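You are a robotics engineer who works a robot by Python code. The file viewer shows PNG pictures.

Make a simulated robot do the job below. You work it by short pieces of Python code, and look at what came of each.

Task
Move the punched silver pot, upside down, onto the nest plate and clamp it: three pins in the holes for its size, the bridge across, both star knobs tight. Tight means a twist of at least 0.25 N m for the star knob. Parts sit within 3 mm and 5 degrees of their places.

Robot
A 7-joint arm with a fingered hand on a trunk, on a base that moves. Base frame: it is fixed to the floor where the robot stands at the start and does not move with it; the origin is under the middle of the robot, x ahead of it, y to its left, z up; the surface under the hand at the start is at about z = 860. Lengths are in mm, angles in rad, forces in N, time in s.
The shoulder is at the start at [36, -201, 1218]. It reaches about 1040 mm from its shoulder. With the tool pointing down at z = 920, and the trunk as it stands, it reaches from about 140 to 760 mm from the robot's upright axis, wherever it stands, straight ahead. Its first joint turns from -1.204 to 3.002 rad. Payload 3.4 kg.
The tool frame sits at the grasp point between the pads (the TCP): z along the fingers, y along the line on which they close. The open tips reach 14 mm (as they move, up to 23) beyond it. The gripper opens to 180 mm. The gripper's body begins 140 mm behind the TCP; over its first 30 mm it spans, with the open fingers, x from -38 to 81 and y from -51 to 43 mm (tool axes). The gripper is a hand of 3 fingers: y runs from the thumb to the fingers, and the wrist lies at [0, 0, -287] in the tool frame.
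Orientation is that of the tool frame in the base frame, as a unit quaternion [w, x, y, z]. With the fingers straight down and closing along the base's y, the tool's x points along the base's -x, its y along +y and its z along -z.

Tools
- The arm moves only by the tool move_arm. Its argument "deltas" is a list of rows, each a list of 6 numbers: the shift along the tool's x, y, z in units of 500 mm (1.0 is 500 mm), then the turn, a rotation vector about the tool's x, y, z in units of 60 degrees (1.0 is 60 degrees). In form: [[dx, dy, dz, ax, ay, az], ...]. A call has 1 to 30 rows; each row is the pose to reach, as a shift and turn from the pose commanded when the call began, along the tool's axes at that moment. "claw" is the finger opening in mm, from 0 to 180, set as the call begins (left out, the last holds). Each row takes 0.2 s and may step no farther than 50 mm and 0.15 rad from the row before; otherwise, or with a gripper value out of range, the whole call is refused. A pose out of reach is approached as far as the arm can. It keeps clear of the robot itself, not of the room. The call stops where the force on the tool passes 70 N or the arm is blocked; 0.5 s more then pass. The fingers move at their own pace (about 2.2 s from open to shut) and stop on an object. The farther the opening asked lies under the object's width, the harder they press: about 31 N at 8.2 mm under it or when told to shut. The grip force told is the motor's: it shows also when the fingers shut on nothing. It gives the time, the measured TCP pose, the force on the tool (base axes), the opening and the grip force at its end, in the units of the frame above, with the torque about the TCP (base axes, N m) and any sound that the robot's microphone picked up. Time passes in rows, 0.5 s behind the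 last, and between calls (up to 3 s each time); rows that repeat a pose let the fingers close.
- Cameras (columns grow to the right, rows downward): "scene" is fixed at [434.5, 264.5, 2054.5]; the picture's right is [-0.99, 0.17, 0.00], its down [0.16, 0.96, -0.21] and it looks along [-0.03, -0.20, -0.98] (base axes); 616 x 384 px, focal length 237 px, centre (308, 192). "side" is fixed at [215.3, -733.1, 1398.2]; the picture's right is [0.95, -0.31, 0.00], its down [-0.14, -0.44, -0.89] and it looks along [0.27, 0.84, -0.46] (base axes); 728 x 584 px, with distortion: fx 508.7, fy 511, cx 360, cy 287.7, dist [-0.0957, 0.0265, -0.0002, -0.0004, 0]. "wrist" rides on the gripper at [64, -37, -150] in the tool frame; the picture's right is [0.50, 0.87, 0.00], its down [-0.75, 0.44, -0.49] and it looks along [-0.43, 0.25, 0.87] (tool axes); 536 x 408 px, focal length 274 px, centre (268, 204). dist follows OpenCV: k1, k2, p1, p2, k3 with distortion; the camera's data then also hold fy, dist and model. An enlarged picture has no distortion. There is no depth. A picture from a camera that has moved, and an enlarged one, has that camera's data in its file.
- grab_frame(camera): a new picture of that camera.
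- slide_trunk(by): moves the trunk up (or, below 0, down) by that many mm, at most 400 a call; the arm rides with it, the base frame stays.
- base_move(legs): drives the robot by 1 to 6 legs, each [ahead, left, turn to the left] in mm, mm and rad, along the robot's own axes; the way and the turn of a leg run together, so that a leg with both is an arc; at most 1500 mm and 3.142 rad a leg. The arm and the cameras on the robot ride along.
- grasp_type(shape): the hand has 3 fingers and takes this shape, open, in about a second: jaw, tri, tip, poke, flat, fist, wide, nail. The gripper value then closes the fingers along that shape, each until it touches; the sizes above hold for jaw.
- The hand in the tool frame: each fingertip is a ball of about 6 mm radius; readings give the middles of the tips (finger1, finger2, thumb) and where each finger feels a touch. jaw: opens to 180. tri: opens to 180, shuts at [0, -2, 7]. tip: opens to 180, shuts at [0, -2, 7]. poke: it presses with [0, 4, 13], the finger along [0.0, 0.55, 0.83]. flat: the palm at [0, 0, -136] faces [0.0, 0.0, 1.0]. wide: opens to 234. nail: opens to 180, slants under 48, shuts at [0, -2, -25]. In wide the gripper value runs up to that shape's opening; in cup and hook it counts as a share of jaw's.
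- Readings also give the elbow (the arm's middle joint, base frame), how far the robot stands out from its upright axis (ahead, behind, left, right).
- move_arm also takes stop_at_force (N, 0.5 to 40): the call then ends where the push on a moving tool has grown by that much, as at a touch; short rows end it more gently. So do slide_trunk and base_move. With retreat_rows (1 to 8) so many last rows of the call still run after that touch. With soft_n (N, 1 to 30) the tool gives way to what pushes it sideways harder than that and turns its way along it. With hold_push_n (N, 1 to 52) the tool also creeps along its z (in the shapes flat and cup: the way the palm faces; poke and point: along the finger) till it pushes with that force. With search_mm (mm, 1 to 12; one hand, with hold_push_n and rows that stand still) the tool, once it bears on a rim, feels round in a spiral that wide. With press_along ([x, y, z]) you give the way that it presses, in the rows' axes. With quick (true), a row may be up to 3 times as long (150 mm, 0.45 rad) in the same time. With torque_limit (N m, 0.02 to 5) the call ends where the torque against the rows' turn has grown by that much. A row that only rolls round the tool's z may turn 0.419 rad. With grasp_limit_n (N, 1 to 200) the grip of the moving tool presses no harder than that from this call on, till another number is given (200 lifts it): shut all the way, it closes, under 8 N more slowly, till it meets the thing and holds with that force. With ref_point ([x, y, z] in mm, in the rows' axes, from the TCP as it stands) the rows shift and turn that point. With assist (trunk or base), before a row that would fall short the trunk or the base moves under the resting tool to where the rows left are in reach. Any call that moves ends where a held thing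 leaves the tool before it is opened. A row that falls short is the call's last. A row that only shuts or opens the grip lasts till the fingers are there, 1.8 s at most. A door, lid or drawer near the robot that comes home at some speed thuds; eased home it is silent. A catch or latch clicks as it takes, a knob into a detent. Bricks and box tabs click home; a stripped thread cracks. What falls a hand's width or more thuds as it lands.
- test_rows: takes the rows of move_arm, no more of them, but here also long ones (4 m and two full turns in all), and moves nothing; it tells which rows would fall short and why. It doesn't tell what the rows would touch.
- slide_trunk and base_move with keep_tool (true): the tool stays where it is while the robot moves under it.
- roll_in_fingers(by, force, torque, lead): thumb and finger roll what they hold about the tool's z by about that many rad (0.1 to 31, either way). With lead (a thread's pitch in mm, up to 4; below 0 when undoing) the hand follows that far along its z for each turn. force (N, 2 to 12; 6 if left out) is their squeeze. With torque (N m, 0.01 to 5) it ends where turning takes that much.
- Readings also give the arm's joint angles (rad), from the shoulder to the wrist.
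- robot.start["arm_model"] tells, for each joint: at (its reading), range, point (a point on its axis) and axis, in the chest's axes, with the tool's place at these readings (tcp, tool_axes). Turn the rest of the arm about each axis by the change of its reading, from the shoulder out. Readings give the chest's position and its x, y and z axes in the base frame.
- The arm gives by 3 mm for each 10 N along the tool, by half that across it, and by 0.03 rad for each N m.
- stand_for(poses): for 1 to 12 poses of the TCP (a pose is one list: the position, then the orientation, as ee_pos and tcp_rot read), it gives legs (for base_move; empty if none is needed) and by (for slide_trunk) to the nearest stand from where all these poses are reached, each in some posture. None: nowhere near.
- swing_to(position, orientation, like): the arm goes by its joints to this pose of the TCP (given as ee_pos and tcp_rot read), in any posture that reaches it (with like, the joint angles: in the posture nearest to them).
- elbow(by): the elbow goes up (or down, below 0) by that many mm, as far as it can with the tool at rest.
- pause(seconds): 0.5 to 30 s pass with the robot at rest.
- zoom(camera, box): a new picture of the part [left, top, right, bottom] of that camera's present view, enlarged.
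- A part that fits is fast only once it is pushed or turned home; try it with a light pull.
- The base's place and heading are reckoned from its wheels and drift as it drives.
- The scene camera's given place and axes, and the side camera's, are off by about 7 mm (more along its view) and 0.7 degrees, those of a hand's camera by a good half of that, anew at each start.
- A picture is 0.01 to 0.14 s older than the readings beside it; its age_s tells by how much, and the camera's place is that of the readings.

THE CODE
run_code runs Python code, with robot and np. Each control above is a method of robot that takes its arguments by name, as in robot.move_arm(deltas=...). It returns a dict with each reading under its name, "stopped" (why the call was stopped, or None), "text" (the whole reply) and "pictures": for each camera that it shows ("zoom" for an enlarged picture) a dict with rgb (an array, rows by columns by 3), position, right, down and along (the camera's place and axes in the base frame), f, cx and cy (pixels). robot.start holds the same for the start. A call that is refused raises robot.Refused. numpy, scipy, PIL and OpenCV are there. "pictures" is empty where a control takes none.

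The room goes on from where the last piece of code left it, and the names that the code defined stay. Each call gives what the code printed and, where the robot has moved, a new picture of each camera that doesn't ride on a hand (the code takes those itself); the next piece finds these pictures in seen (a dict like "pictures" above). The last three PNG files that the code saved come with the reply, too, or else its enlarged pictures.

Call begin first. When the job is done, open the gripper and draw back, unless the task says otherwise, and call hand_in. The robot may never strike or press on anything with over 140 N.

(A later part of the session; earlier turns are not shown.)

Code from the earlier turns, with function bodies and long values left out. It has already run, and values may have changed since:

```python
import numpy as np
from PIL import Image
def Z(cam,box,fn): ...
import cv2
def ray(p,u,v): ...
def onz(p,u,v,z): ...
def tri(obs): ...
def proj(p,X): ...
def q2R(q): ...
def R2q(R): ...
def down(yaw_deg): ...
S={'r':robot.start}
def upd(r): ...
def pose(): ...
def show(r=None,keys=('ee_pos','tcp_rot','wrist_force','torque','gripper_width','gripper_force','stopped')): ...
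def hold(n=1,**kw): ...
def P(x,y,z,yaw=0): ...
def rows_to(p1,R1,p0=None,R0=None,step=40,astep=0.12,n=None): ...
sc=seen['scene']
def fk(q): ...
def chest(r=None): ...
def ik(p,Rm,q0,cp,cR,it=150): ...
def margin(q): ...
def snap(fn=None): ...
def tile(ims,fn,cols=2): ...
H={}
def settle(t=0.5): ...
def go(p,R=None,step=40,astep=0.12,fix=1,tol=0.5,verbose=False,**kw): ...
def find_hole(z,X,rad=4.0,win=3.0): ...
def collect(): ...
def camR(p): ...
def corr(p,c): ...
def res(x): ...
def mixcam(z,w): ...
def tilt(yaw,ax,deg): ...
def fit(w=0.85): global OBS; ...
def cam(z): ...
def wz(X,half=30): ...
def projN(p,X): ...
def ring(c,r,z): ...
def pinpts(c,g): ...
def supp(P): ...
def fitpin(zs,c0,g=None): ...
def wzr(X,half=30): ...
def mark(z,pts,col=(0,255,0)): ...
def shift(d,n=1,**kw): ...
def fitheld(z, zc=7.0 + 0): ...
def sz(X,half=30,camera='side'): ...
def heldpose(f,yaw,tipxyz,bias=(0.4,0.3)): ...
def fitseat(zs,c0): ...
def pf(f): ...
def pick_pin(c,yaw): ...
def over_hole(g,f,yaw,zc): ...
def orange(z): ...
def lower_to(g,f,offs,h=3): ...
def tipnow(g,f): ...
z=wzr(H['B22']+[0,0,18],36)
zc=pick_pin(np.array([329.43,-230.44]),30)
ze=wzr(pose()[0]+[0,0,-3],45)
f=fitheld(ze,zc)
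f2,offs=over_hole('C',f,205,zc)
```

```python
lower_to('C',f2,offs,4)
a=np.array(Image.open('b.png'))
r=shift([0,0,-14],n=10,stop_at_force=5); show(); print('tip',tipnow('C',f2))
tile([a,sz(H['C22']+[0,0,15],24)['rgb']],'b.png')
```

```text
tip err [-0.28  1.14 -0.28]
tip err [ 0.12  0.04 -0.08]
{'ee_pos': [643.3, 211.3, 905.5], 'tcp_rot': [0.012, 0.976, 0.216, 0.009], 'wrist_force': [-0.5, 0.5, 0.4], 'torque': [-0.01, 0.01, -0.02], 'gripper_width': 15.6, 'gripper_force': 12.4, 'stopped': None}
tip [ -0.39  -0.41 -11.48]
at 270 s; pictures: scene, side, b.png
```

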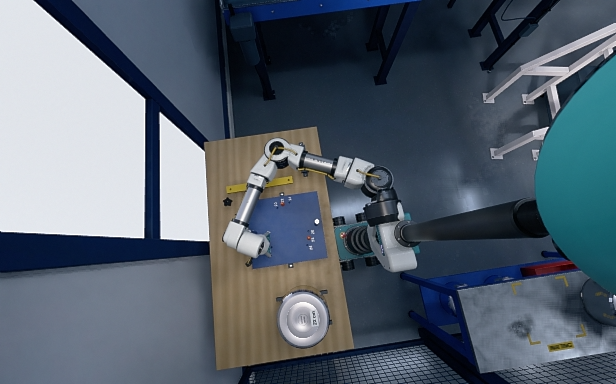

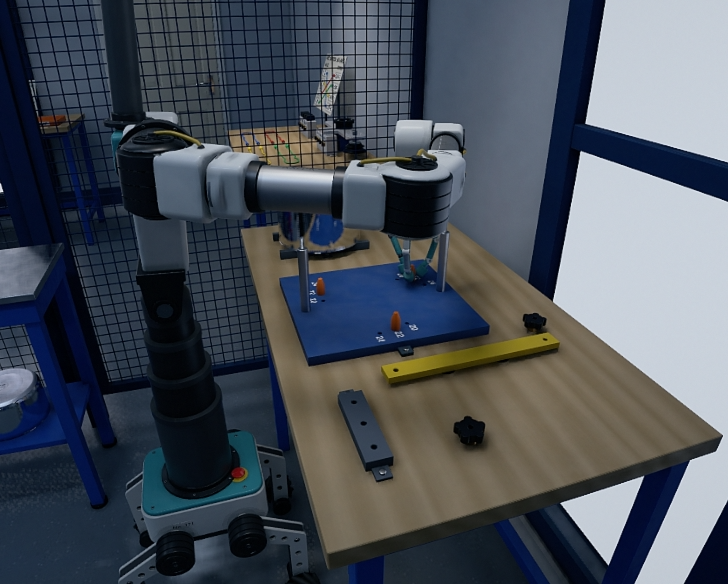

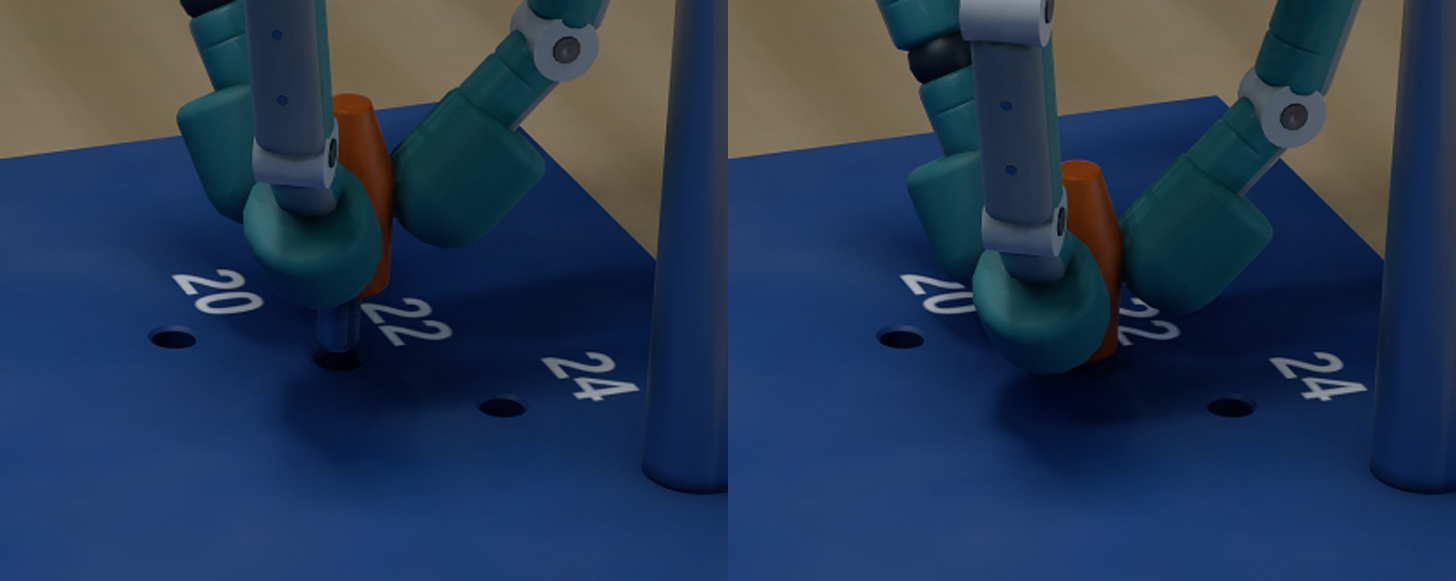

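```python
r=shift([0,0,-8],n=8,stop_at_force=7); show(); print('tip',tipnow('C',f2))
shift([0,0,0.7]); hold(4,claw=36); shift([0,0,60],n=4)
a=sz(H['C22']+[0,0,15],24)['rgb']
go([600,215,1040],down(205),fix=0); go([560,170,1120],down(180),fix=0,claw=180); hold(3); snap()
POST={'n':np.array([388,156,1020.]),'f':np.array([689,151,1020.])}
PZ={'n':[],'f':[]}
PZ['n'].append(wz(POST['n'],34))
go([600,80,1130],down(60),fix=0); snap(); PZ['f'].append(wz(POST['f'],34))
go([470,80,1130],down(60),fix=0); snap(); PZ['n'].append(wz(POST['n'],34))
go([540,130,1120],down(5),fix=0); snap(); PZ['f'].append(wz(POST['f'],34))
tile([z['rgb'] for z in PZ['n']+PZ['f']],'a.png'); Image.fromarray(a).save('b.png')
```

```text
{'ee_pos': [643.2, 211.2, 902.2], 'tcp_rot': [0.01, 0.976, 0.218, 0.01], 'wrist_force': [-0.2, -0.3, 1.3], 'torque': [-0.03, 0.0, 0.01], 'gripper_width': 15.9, 'gripper_force': 17.9, 'stopped': "stopped in row 8: the force on the tool changed by as much as was asked; the commanded pose now lies on the row's line, as far along as the tool got"}
tip [ -0.44  -0.34 -14.78]
at 290 s; pictures: scene, side, a.png, b.png
```

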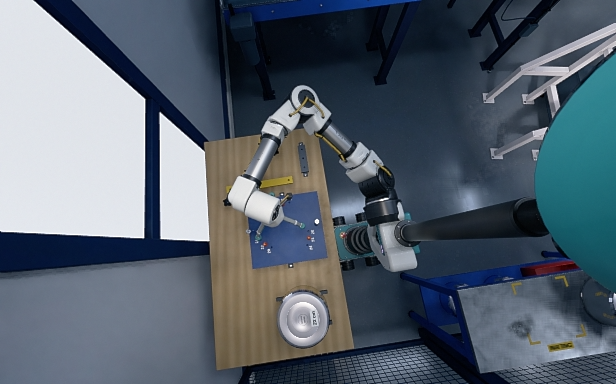

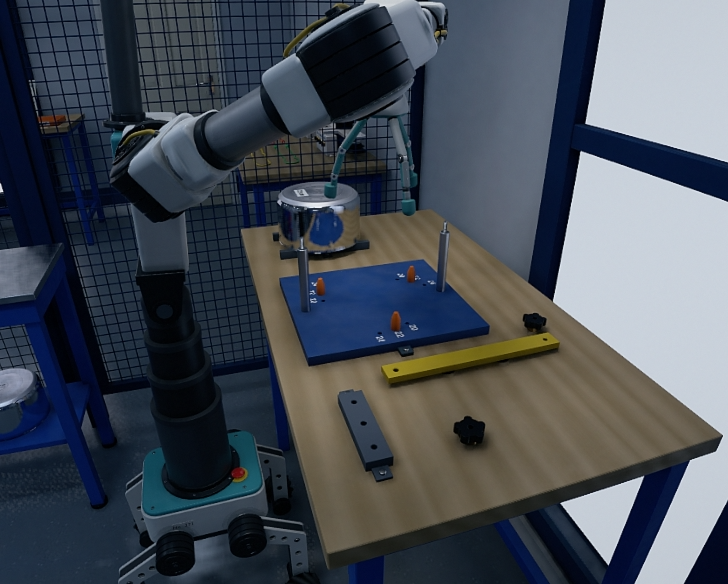

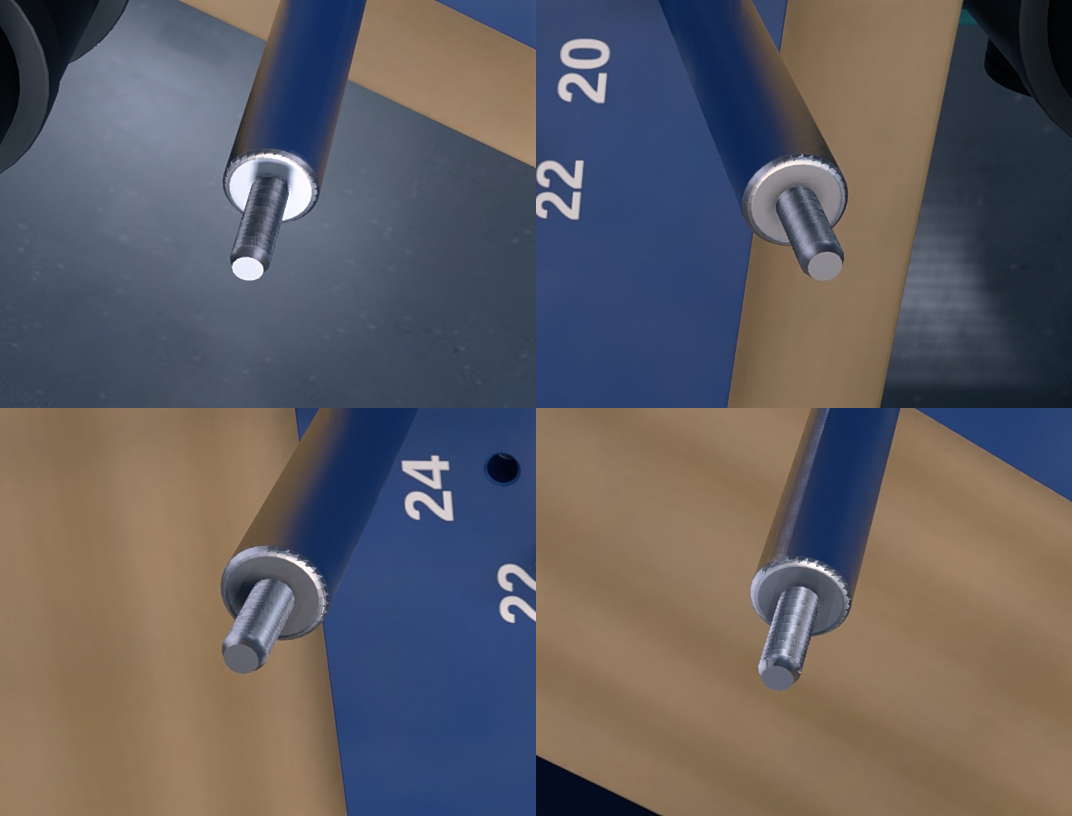

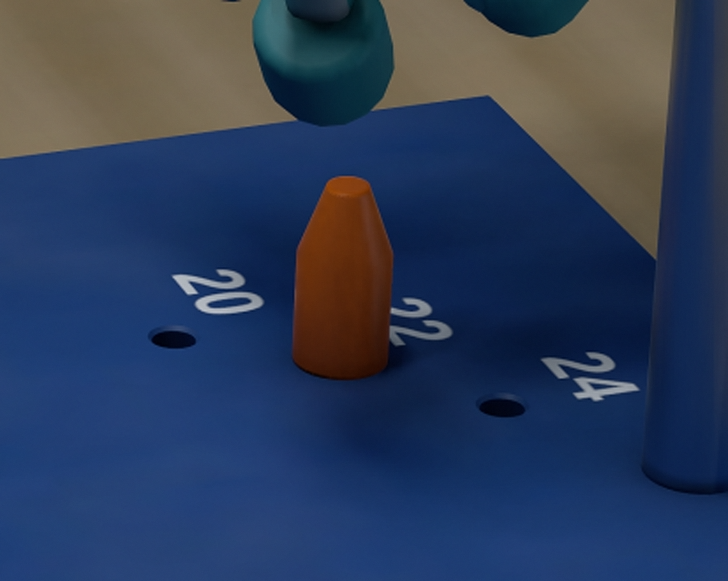

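```python
print('n tip',tri([(PZ['n'][0],248,268.5),(PZ['n'][1],824.5-536,266)]),'sh',tri([(PZ['n'][0],271,188),(PZ['n'][1],796-536,202)]))
print('f tip',tri([(PZ['f'][0],241,659-408),(PZ['f'][1],778-536,678-408)]),'sh',tri([(PZ['f'][0],274,594-408),(PZ['f'][1],801-536,598-408)]))
print(robot.test_rows(deltas=rows_to([520,450,1150],down(60),n=8))['text'])
go([520,450,1150],down(60),fix=0); settle(); snap('a.png'); print(S['r']['joint angles'],S['r']['elbow'])
POTZ=[]
POTZ.append(wz(np.array([520,575,980.]),125)); Image.fromarray(POTZ[-1]['rgb']).save('b.png')
print(robot.test_rows(deltas=rows_to([520,575,1100],down(60),n=8))['text'])
```

```text
n tip (array([ 389.24,  156.83, 1040.51]), [0.39, 0.39]) sh (array([ 389.08,  156.87, 1016.96]), [0.45, 0.45])
f tip (array([ 688.4 ,  149.43, 1040.6 ]), [0.31, 0.31]) sh (array([ 688.55,  149.32, 1016.84]), [0.33, 0.33])
every row is in reach
fingertips at the last pose, as now bent (base frame): [[435.0, 401.0, 1142.0], [519.0, 546.0, 1143.0], [601.0, 401.0, 1141.0]]
[2.189, 0.023, -1.632, 1.382, -1.018, 1.632, 1.89] [480.1, 99.3, 1402.2]
every row is in reach
fingertips at the last pose, as now bent (base frame): [[436.0, 527.0, 1092.0], [518.0, 672.0, 1092.0], [602.0, 528.0, 1092.0]]
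at 294 s; pictures: scene, side, a.png, b.png
```

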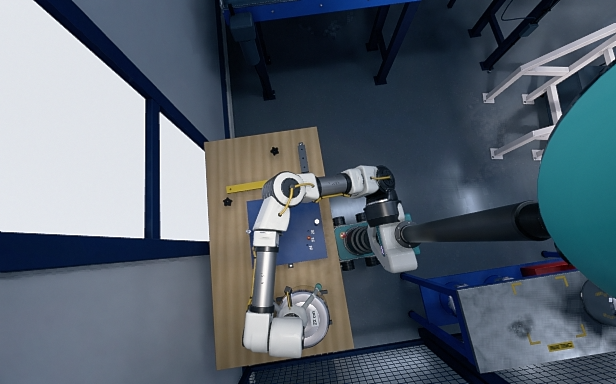

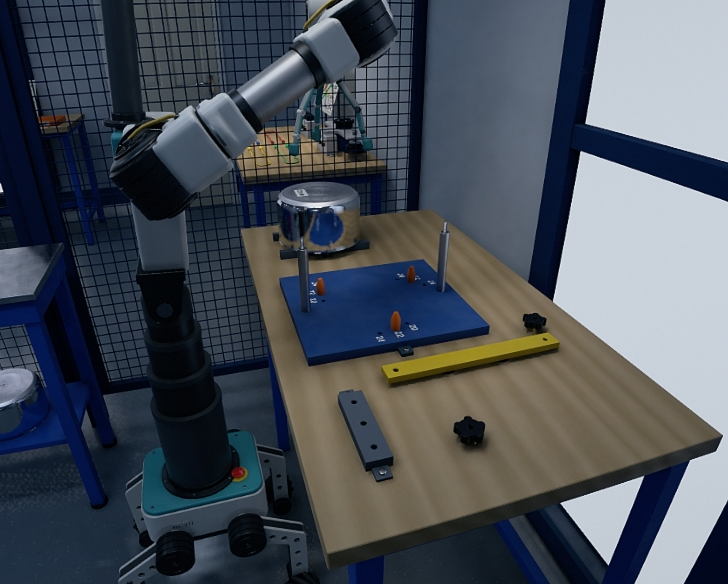

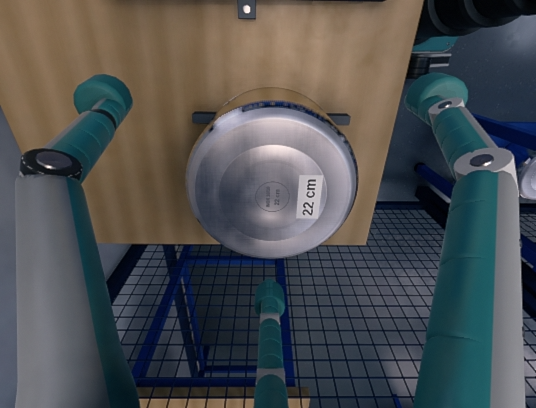

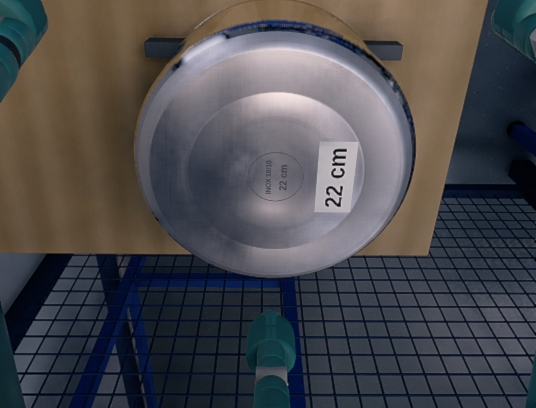

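```python
PC=[]
X0=np.array([517,562,1010.])
PC.append(wz(X0,34))
print(onz(sc,420,342,0))
go([520,575,1120],down(60),fix=0); settle(); snap(); POTZ.append(wz(X0,170)); PC.append(wz(X0,40))
go([520,560,1120],down(150),fix=0); settle(); snap(); POTZ.append(wz(X0,170)); PC.append(wz(X0,40))
go([490,560,1120],down(20),fix=0); settle(); snap(); POTZ.append(wz(X0,170)); PC.append(wz(X0,40)); print(S['r']['joint angles'])
tile([z['rgb'] for z in PC],'a.png'); tile([z['rgb'] for z in POTZ],'b.png')
```

```text
[-300.14 1166.82    0.  ]
[2.253, -0.262, -1.745, 1.166, -0.894, 1.524, 2.58]
at 307 s; pictures: scene, side, a.png, b.png
```

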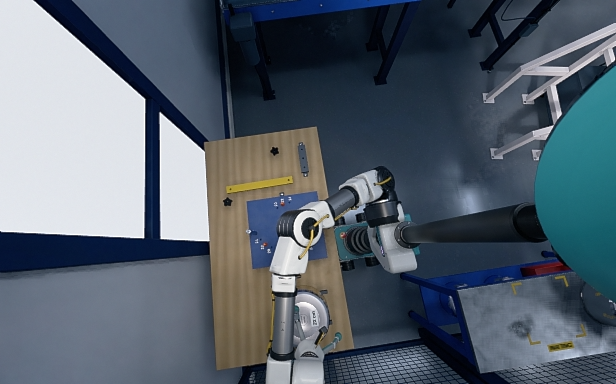

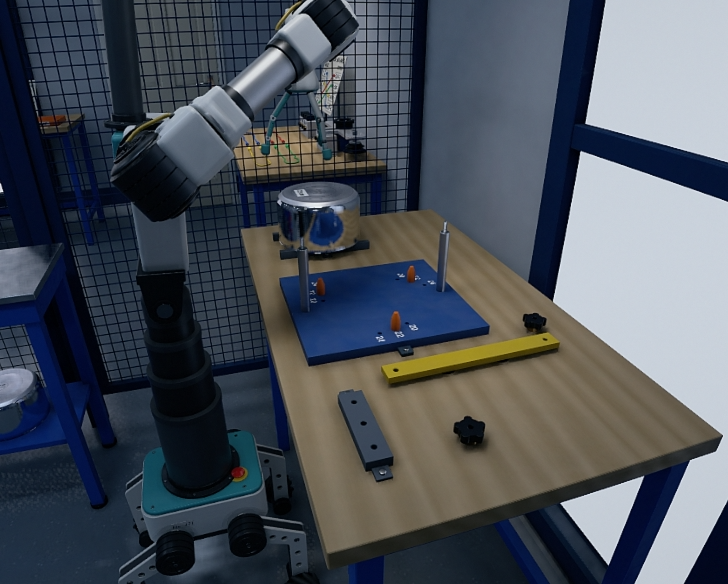

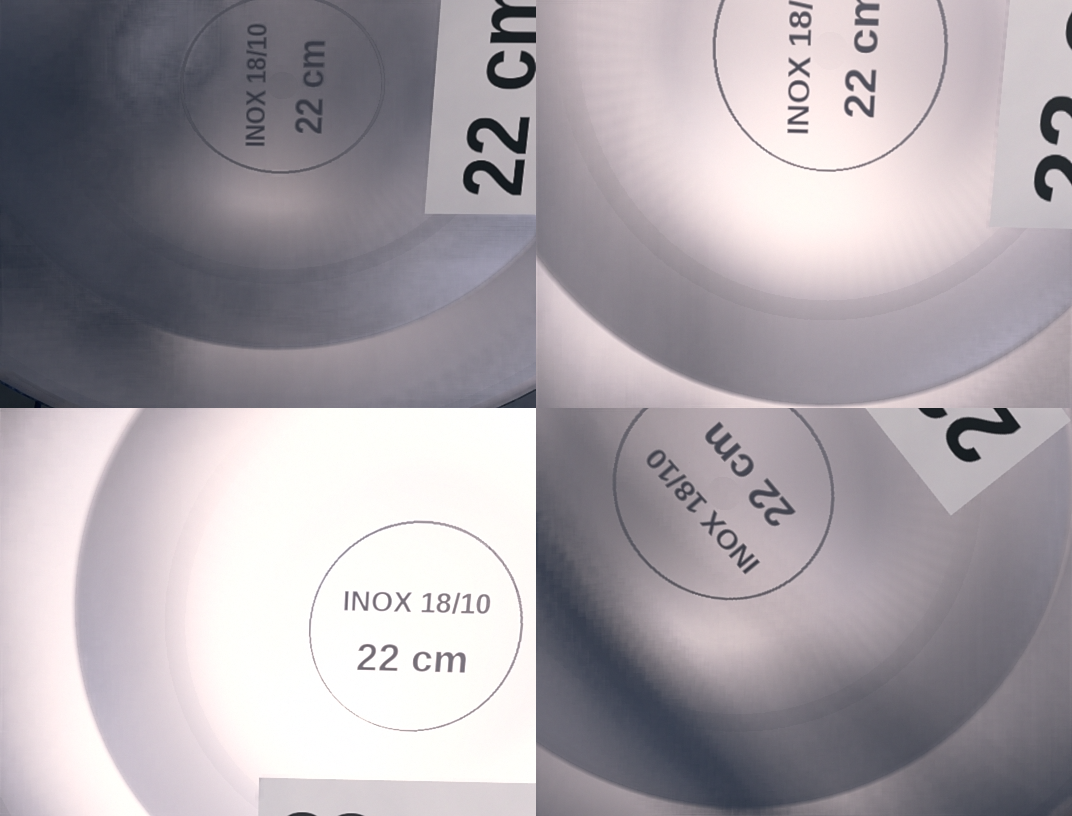

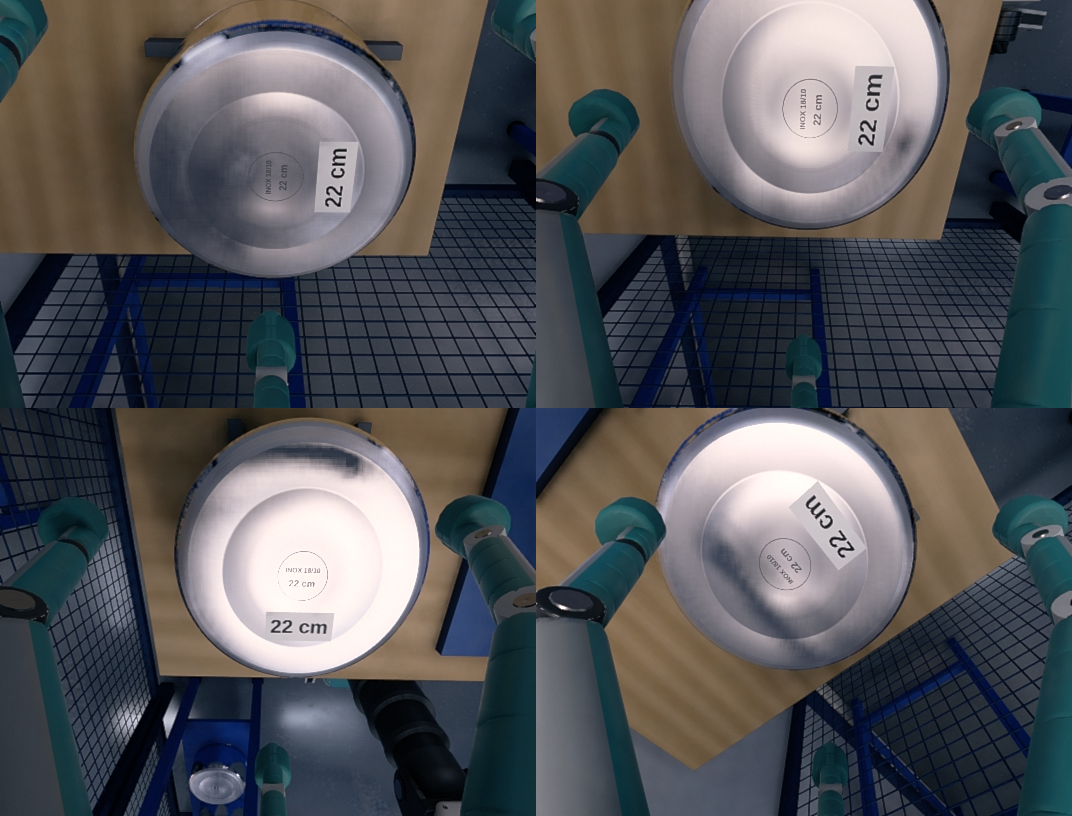

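```python
cs=[(283,86),(830.5-536,53),(416,628-408),(723.5-536,494-408)]
PX,e=tri([(z,*c) for z,c in zip(PC,cs)]); print(PX,e)
ims=[]
for z in POTZ:
    im=mark(z,ring(PX,111,PX[2]-18)); zz=dict(z); zz['rgb']=im
    ims.append(mark(zz,ring(PX,111,PX[2]-128),(255,0,0)))
tile(ims,'a.png')
zp=Z('side',[262,170,378,263],'b.png')
for zz in (870,875,880,890,PX[2]-20,PX[2]): print(zz,proj(zp,[PX[0]-111*0.97,PX[1]+111*0.22,zz]),proj(zp,[PX[0]+111*0.97,PX[1]-111*0.22,zz]),proj(zp,[PX[0]-111*0.22,PX[1]-111*0.97,zz]))
```

```text
[ 513.04  534.58 1009.5 ] [0.69, 1.54, 1.45, 0.53]
870 [121.77 447.84] [622.9  430.92] [379.8  540.71]
875 [120.95 437.24] [622.92 420.42] [379.38 529.54]
880 [120.12 426.6 ] [622.93 409.89] [378.96 518.34]
890 [118.47 405.21] [622.96 388.71] [378.12 495.8 ]
989.5000561958227 [101.37 184.34] [623.25 170.14] [369.39 262.49]
1009.5000561958227 [ 97.78 138.09] [623.31 124.4 ] [367.55 213.5 ]
at 307 s; pictures: a.png, b.png
```

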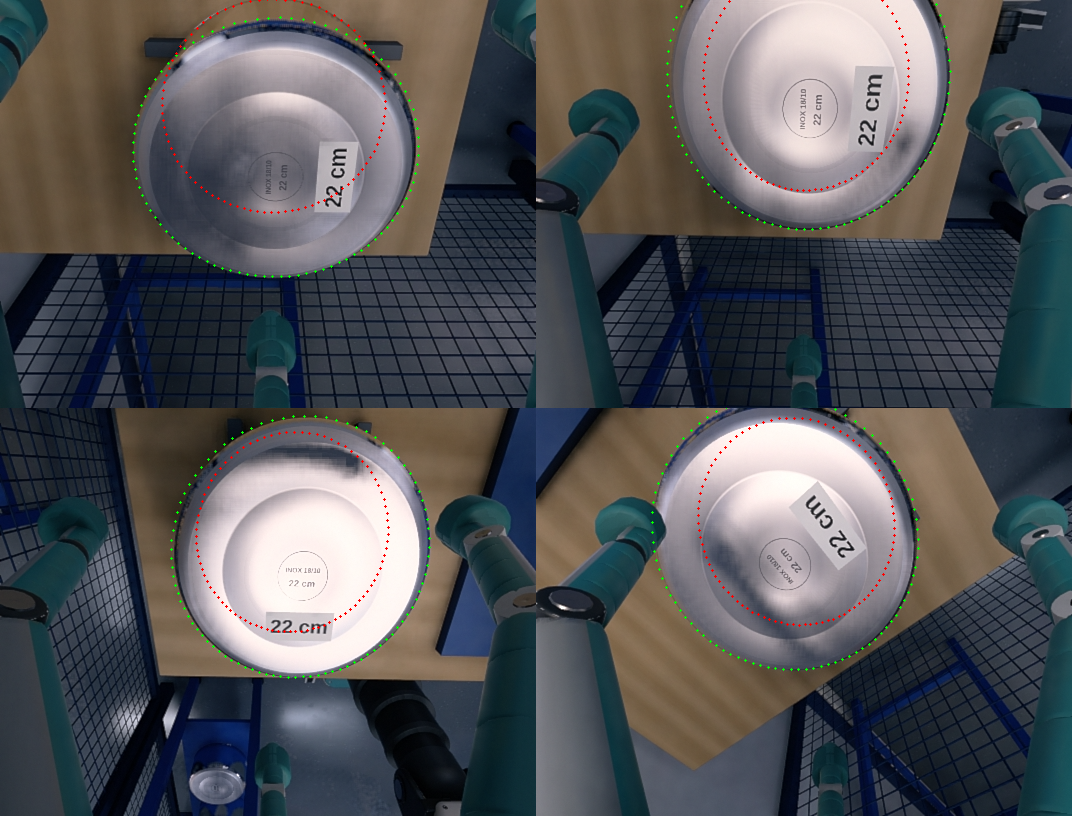

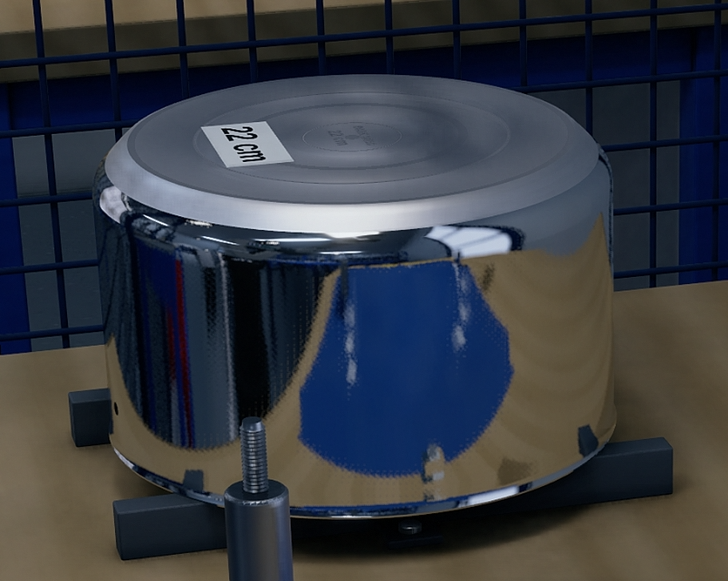

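```python
go([513,534.6,1100],down(50),fix=0)
r=upd(robot.grasp_type(shape='wide')); r=hold(3,claw=234,grasp_limit_n=200); print(r['text'])
snap('a.png')
Z('side',[250,60,400,220],'b.png');
```

```text
clock: 310.5
ee_pos: [511.6, 531.5, 1100.0]
tcp_rot: [0.002, -0.423, 0.906, 0.0]
wrist_force: [0.4, 0.1, 0.2]
mean force: [0.1, -0.14, -0.19]
torque: [-0.01, 0.02, 0.0]
gripper_width: 233.8
gripper_force: 0.0
shape: wide
fingertips: [[107.2, 62.2, -9.6], [-107.7, 62.5, -10.7], [0.1, -124.5, -9.3]]
joint angles: [2.171, -0.187, -1.71, 1.229, -1.004, 1.536, 2.068]
elbow: [474.6, 180.6, 1383.8]
joints allow a turn about the tool's z of: [1.396, -5.061]
trunk travel left (down, up): [-308.0, 234.0]
robot x, y, heading: [111.9, 274.5, 0.003]
stands out: [509.0, 266.0, 389.0, 270.0]
chest position: [136.5, 273.3, 1200.1]
chest axes: [[0.9975, 0.0009, -0.0703], [-0.0008, 1.0, 0.0005], [0.0703, -0.0005, 0.9975]]
at 311 s; pictures: scene, side, a.png, b.png
```

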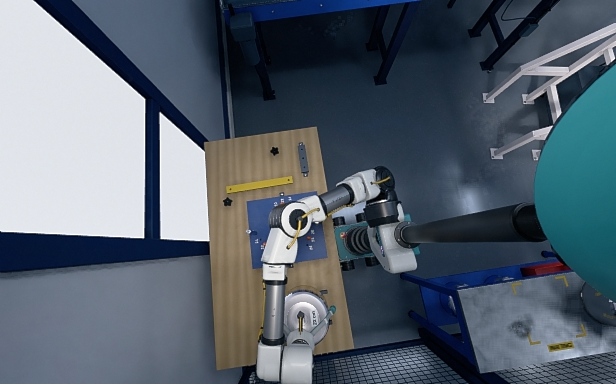

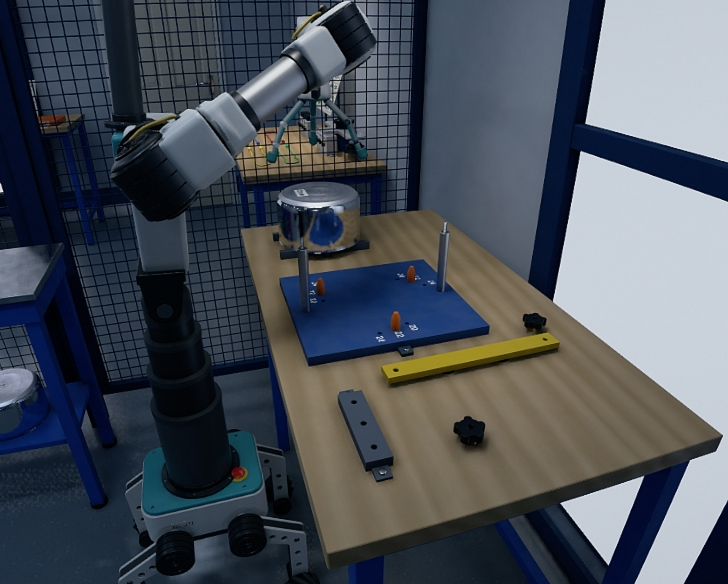

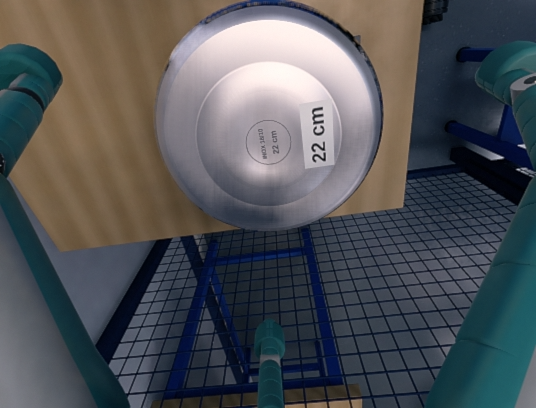

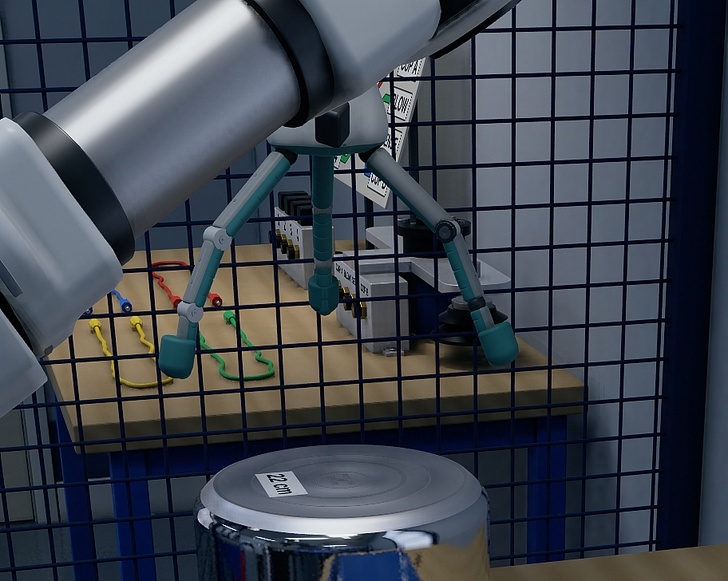

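```python
go([513,534.6,1020],down(60),fix=1,step=20,stop_at_force=6); snap('a.png'); show()
zc_=wzr(PX,60)
def ringfit(z,X,r0=21.5):
    g=cv2.cvtColor(z['rgb'],cv2.COLOR_RGB2GRAY).astype(np.float32)
    d=cv2.GaussianBlur(g,(0,0),4)-cv2.GaussianBlur(g,(0,0),1.0)
    d=d/(cv2.GaussianBlur(g,(0,0),6)+10)
    from scipy.ndimage import map_coordinates
    def sc_(c,r):
        q=projN(z,ring(c,r,X[2])); return np.clip(map_coordinates(d,[q[:,1]-.5,q[:,0]-.5],order=1),-0.1,0.1).mean()
    best=max((sc_([X[0]+a,X[1]+b],r),a,b,r) for a in np.arange(-6,6.1,.4) for b in np.arange(-6,6.1,.4) for r in np.arange(r0-1.5,r0+1.6,.3))
    from scipy.optimize import minimize
    s=minimize(lambda x:-sc_(x[:2],x[2]),[X[0]+best[1],X[1]+best[2],best[3]],method='Nelder-Mead',options=dict(initial_simplex=np.array([X[0]+best[1],X[1]+best[2],best[3]])+np.vstack([np.zeros(3),0.2*np.eye(3)])))
    return s.x,-s.fun
for z in PC: print(ringfit(z,PX,21))
c,s_=ringfit(zc_,PX,21); print(c,s_,c[:2]-pose()[0][:2])
Image.fromarray(mark(zc_,ring(c,c[2],PX[2]))).save('b.png')
```

```text
{'ee_pos': [513.3, 535.7, 1020.1], 'tcp_rot': [-0.001, -0.5, 0.866, -0.001], 'wrist_force': [0.5, -0.4, -0.6], 'torque': [-0.01, -0.02, 0.01], 'gripper_width': 233.8, 'gripper_force': 0.0, 'stopped': None}
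(array([513.66, 534.1 ,  20.52]), np.float64(0.058575816452503204))
(array([512.3 , 535.6 ,  20.56]), np.float64(0.06333333998918533))
(array([513.17, 533.26,  20.67]), np.float64(0.0954240933060646))
(array([512.79, 535.03,  20.65]), np.float64(0.07777778059244156))
[513.13 534.98  20.63] 0.0950225293636322 [-0.17 -0.72]
at 317 s; pictures: scene, side, a.png, b.png
```

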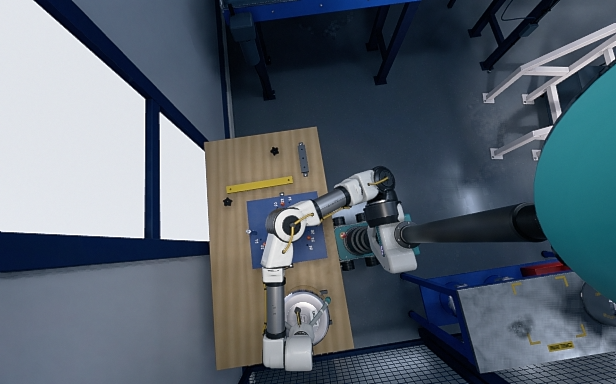

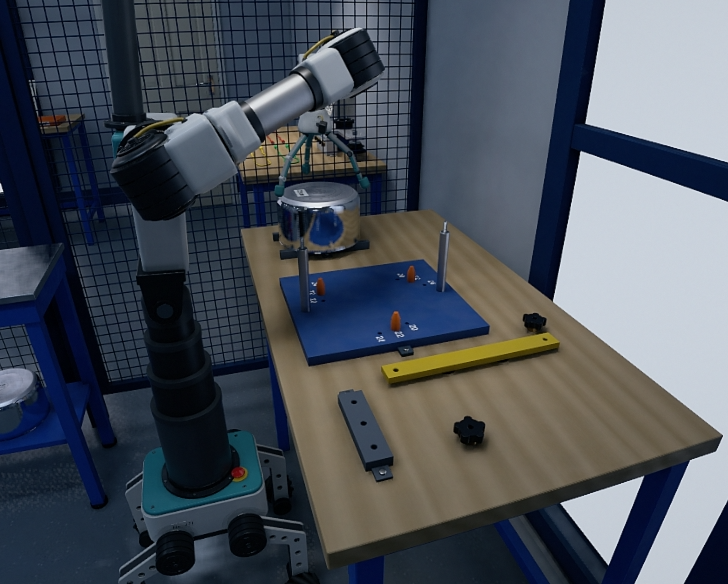

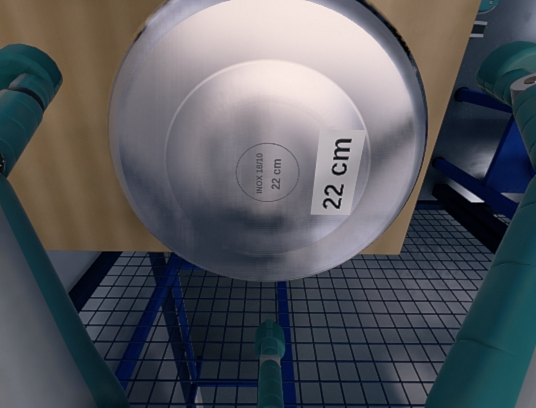

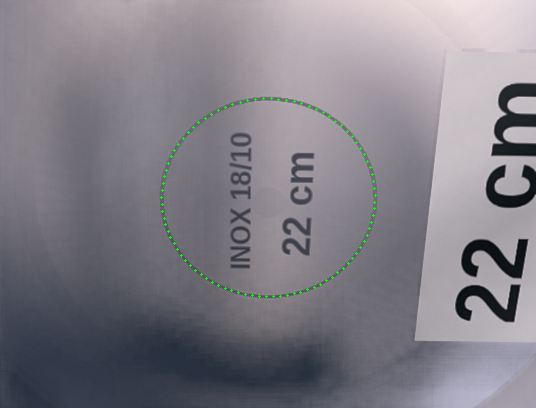

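```python
r=shift([-0.2,-0.6,-50],n=12,stop_at_force=4); show(); print(r.get('touch'),r['fingertips'])
snap('a.png'); Z('side',[255,130,385,235],'b.png');
```

```text
{'ee_pos': [513.2, 533.5, 969.8], 'tcp_rot': [0.001, -0.5, 0.866, 0.002], 'wrist_force': [-0.8, 0.4, 0.4], 'torque': [0.0, -0.04, -0.01], 'gripper_width': 233.8, 'gripper_force': 0.1, 'stopped': None}
None [[107.2, 62.2, -9.6], [-107.7, 62.5, -10.7], [0.1, -124.5, -9.3]]
at 320 s; pictures: scene, side, a.png, b.png
```

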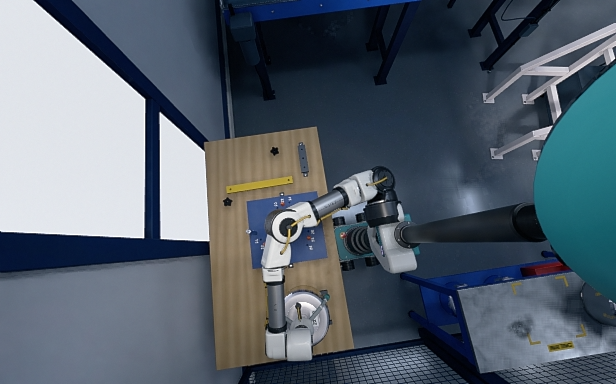

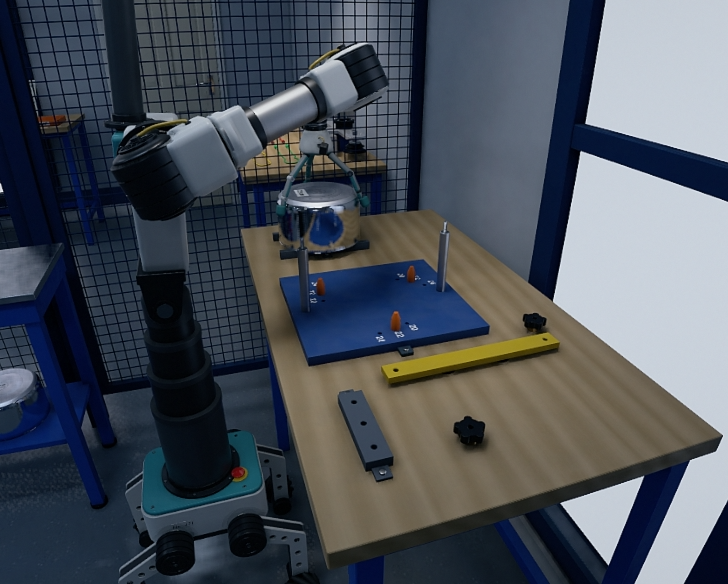

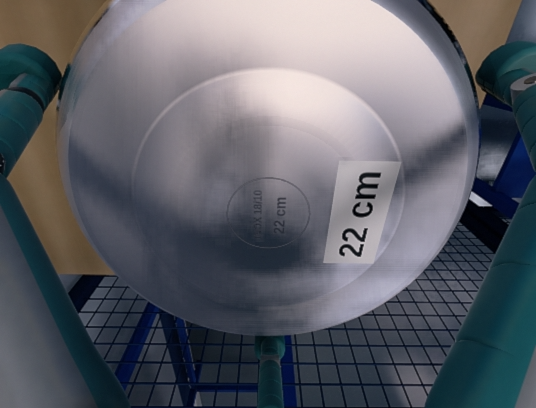

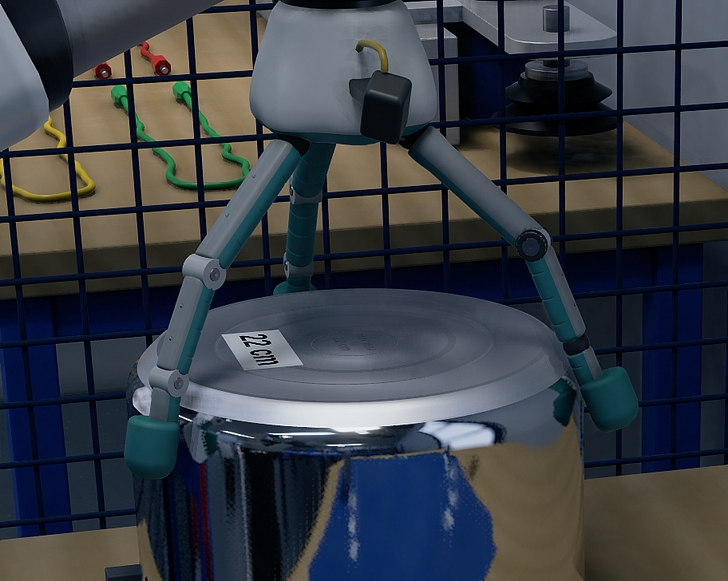

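```python
shift([0,0.5,-2],stop_at_force=4)
r=hold(6,claw=190,grasp_limit_n=8); show(); print(r.get('touch'),r['fingertips'])
r=hold(6,claw=190,grasp_limit_n=200); show(); print(r.get('touch'),r['fingertips'],r.get('mean force'))
snap('a.png'); Z('side',[255,150,385,255],'b.png');
```

```text
{'ee_pos': [513.3, 534.1, 969.1], 'tcp_rot': [0.003, -0.5, 0.866, 0.001], 'wrist_force': [-1.2, -1.4, 2.6], 'torque': [0.01, -0.14, 0.07], 'gripper_width': 222.0, 'gripper_force': 7.8, 'stopped': None}
[[94.7, 54.3, -20.2], [-94.6, 53.6, -19.3], [0.1, -108.9, -20.5]] [[99.1, 57.4, -5.2], [-101.0, 57.7, -7.2], [0.3, -118.7, -7.8]]
{'ee_pos': [512.9, 534.6, 969.8], 'tcp_rot': [0.004, -0.5, 0.866, -0.001], 'wrist_force': [0.2, 0.0, 2.8], 'torque': [-0.07, -0.31, 0.03], 'gripper_width': 221.9, 'gripper_force': 30.8, 'stopped': None}
[[94.3, 54.2, -20.9], [-95.2, 54.8, -20.7], [0.0, -109.2, -19.7]] [[97.9, 56.4, -5.1], [-98.1, 56.5, -6.8], [-0.2, -115.7, -5.5]] [0.65, -0.44, 3.22]
at 325 s; pictures: scene, side, a.png, b.png
```

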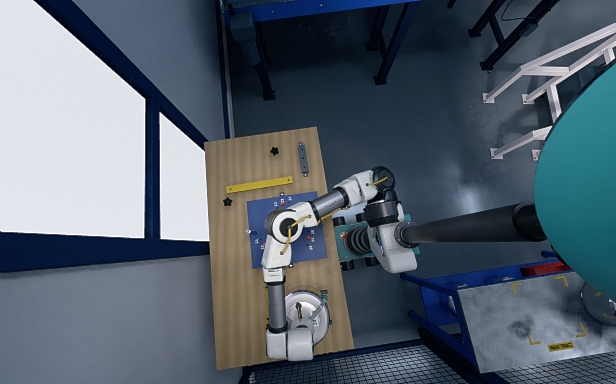

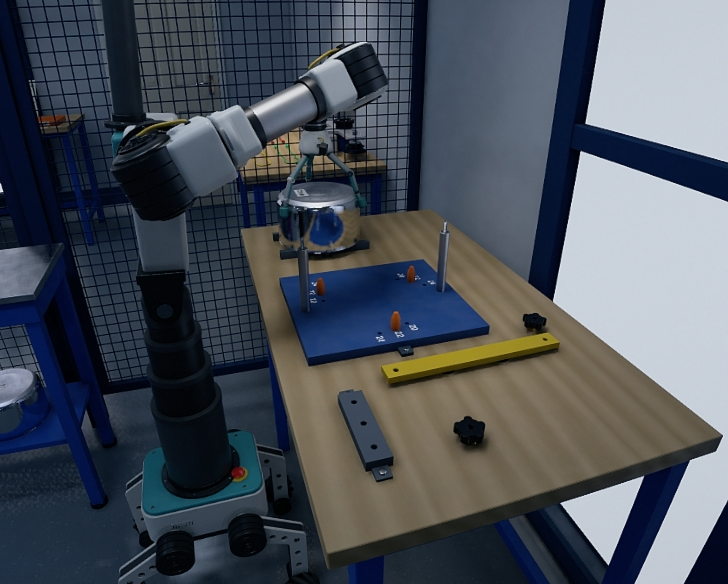

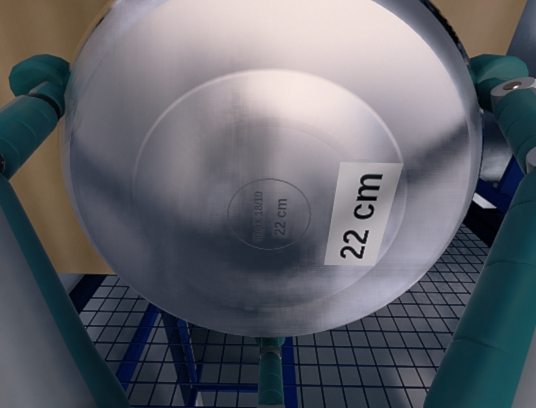

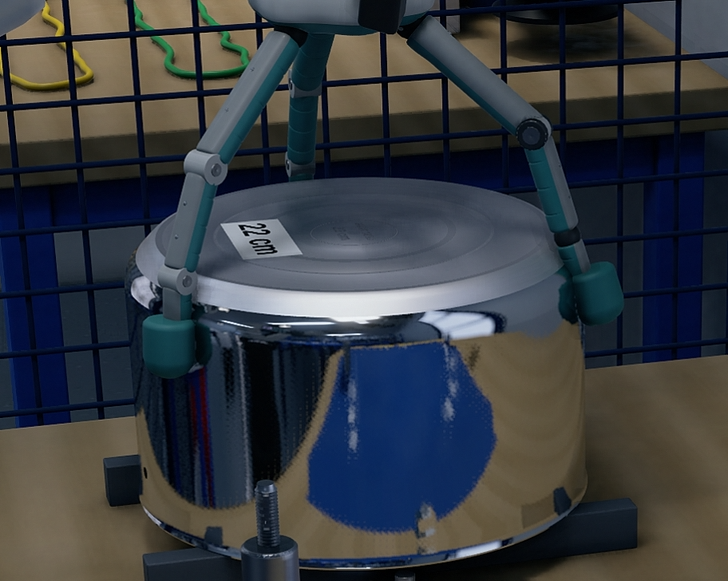

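```python
def potrel(zoff):
    snap(); p0,R0=pose(); X=p0+R0.apply([0,0,-zoff]); z=wzr(X,60); c,s_=ringfit(z,X,20.6)
    return c[:2]-p0[:2],c[2],z
zoff=PX[2]-pose()[0][2]; print(zoff,potrel(zoff)[:2])
r=shift([0,0,14],n=7); show(); print(r.get('touch'))
r=settle(1); print(r['wrist_force'],r.get('mean force')); print(potrel(zoff)[:2])
r=settle(4); print(r['wrist_force'],r.get('touch')); print(potrel(zoff)[:2])
Z('side',[255,150,385,265],'b.png');
```

```text
39.700056195822754 (array([-1.25,  1.84]), np.float64(21.162655118662663))
{'ee_pos': [512.7, 534.8, 981.7], 'tcp_rot': [0.0, -0.5, 0.866, 0.002], 'wrist_force': [0.1, -0.9, -10.8], 'torque': [0.0, -0.01, -0.01], 'gripper_width': 221.9, 'gripper_force': 30.5, 'stopped': None}
[[94.4, 53.9, -19.1], [-95.4, 53.4, -18.9], [-0.4, -108.5, -17.8]]
[0.8, 0.0, -10.7] [0.0, -0.27, -10.99]
(array([-1.35,  0.05]), np.float64(19.87331720173951))
[-0.5, -0.2, -10.5] [[94.0, 54.0, -21.4], [-94.8, 54.5, -19.5], [0.3, -109.5, -17.8]]
(array([-1.44,  0.07]), np.float64(19.91678709688152))
at 334 s; pictures: scene, side, b.png
```

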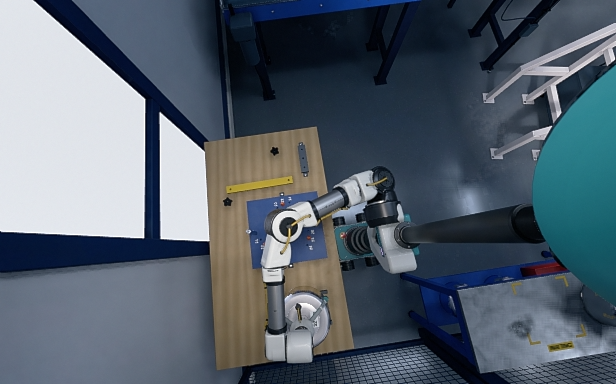

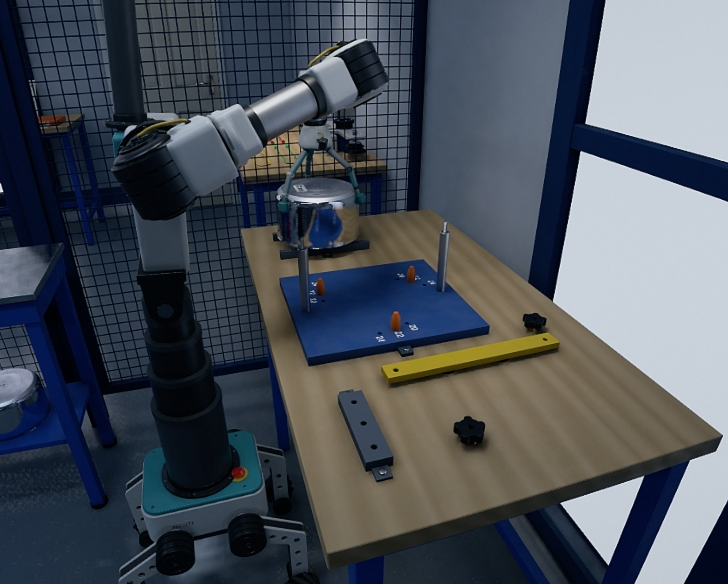

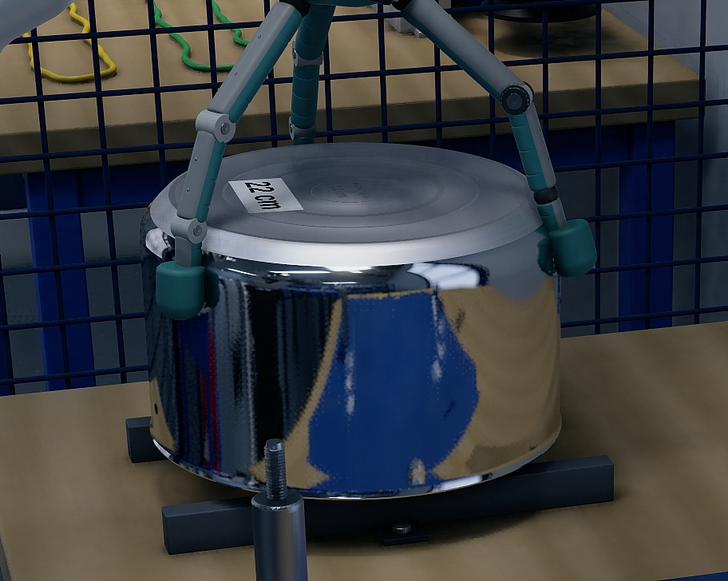

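```python
def smooth(p,R=None,n=20,**kw):
    p0,R0=pose()
    if R is None: R=R0
    d=R0.inv().apply(np.array(p,float)-p0); rv=(R0.inv()*R).as_rotvec()
    s=0.5-0.5*np.cos(np.pi*np.arange(1,n+1)/n)
    r=upd(robot.move_arm(deltas=[list(np.r_[d*t/500,rv*t/(np.pi/3)]) for t in s],**kw))
    if r['stopped']: print('STOP',r['stopped'])
    return r
smooth([513,534.6,1050],down(60),n=10); show()
print(robot.test_rows(deltas=rows_to([540,153,1050],down(60),n=8))['text'])
smooth([541,330,1050],down(60),n=20); show(); print(S['r'].get('touch'))
smooth([540.2,153,1050],down(60),n=20); settle(1); show(); print(S['r'].get('touch'),S['r']['joint angles'])
snap('a.png'); Z('side',[280,180,480,340],'b.png');
```

```text
{'ee_pos': [514.7, 535.0, 1048.5], 'tcp_rot': [-0.003, -0.499, 0.867, -0.002], 'wrist_force': [-0.6, -0.1, -10.9], 'torque': [0.03, -0.03, -0.03], 'gripper_width': 222.0, 'gripper_force': 31.0, 'stopped': None}
every row is in reach
fingertips at the last pose, as now bent (base frame): [[441.0, 96.0, 1054.0], [539.0, 267.0, 1056.0], [638.0, 96.0, 1055.0]]
{'ee_pos': [539.4, 327.3, 1049.2], 'tcp_rot': [0.003, -0.5, 0.866, 0.001], 'wrist_force': [-1.0, 0.4, -10.2], 'torque': [0.03, -0.02, -0.01], 'gripper_width': 222.0, 'gripper_force': 31.2, 'stopped': None}
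[[95.0, 54.1, -19.6], [-94.3, 53.7, -17.8], [-0.3, -108.8, -17.7]]
{'ee_pos': [540.5, 156.5, 1051.2], 'tcp_rot': [-0.001, -0.5, 0.866, 0.0], 'wrist_force': [-0.5, -0.3, -10.0], 'torque': [-0.03, 0.0, 0.01], 'gripper_width': 222.0, 'gripper_force': 31.1, 'stopped': None}
[[95.4, 54.4, -20.5], [-95.1, 54.0, -18.1], [0.6, -108.4, -16.6]] [2.11, 0.778, -1.789, 1.95, -1.22, 1.567, 1.658]
at 349 s; pictures: scene, side, a.png, b.png
```

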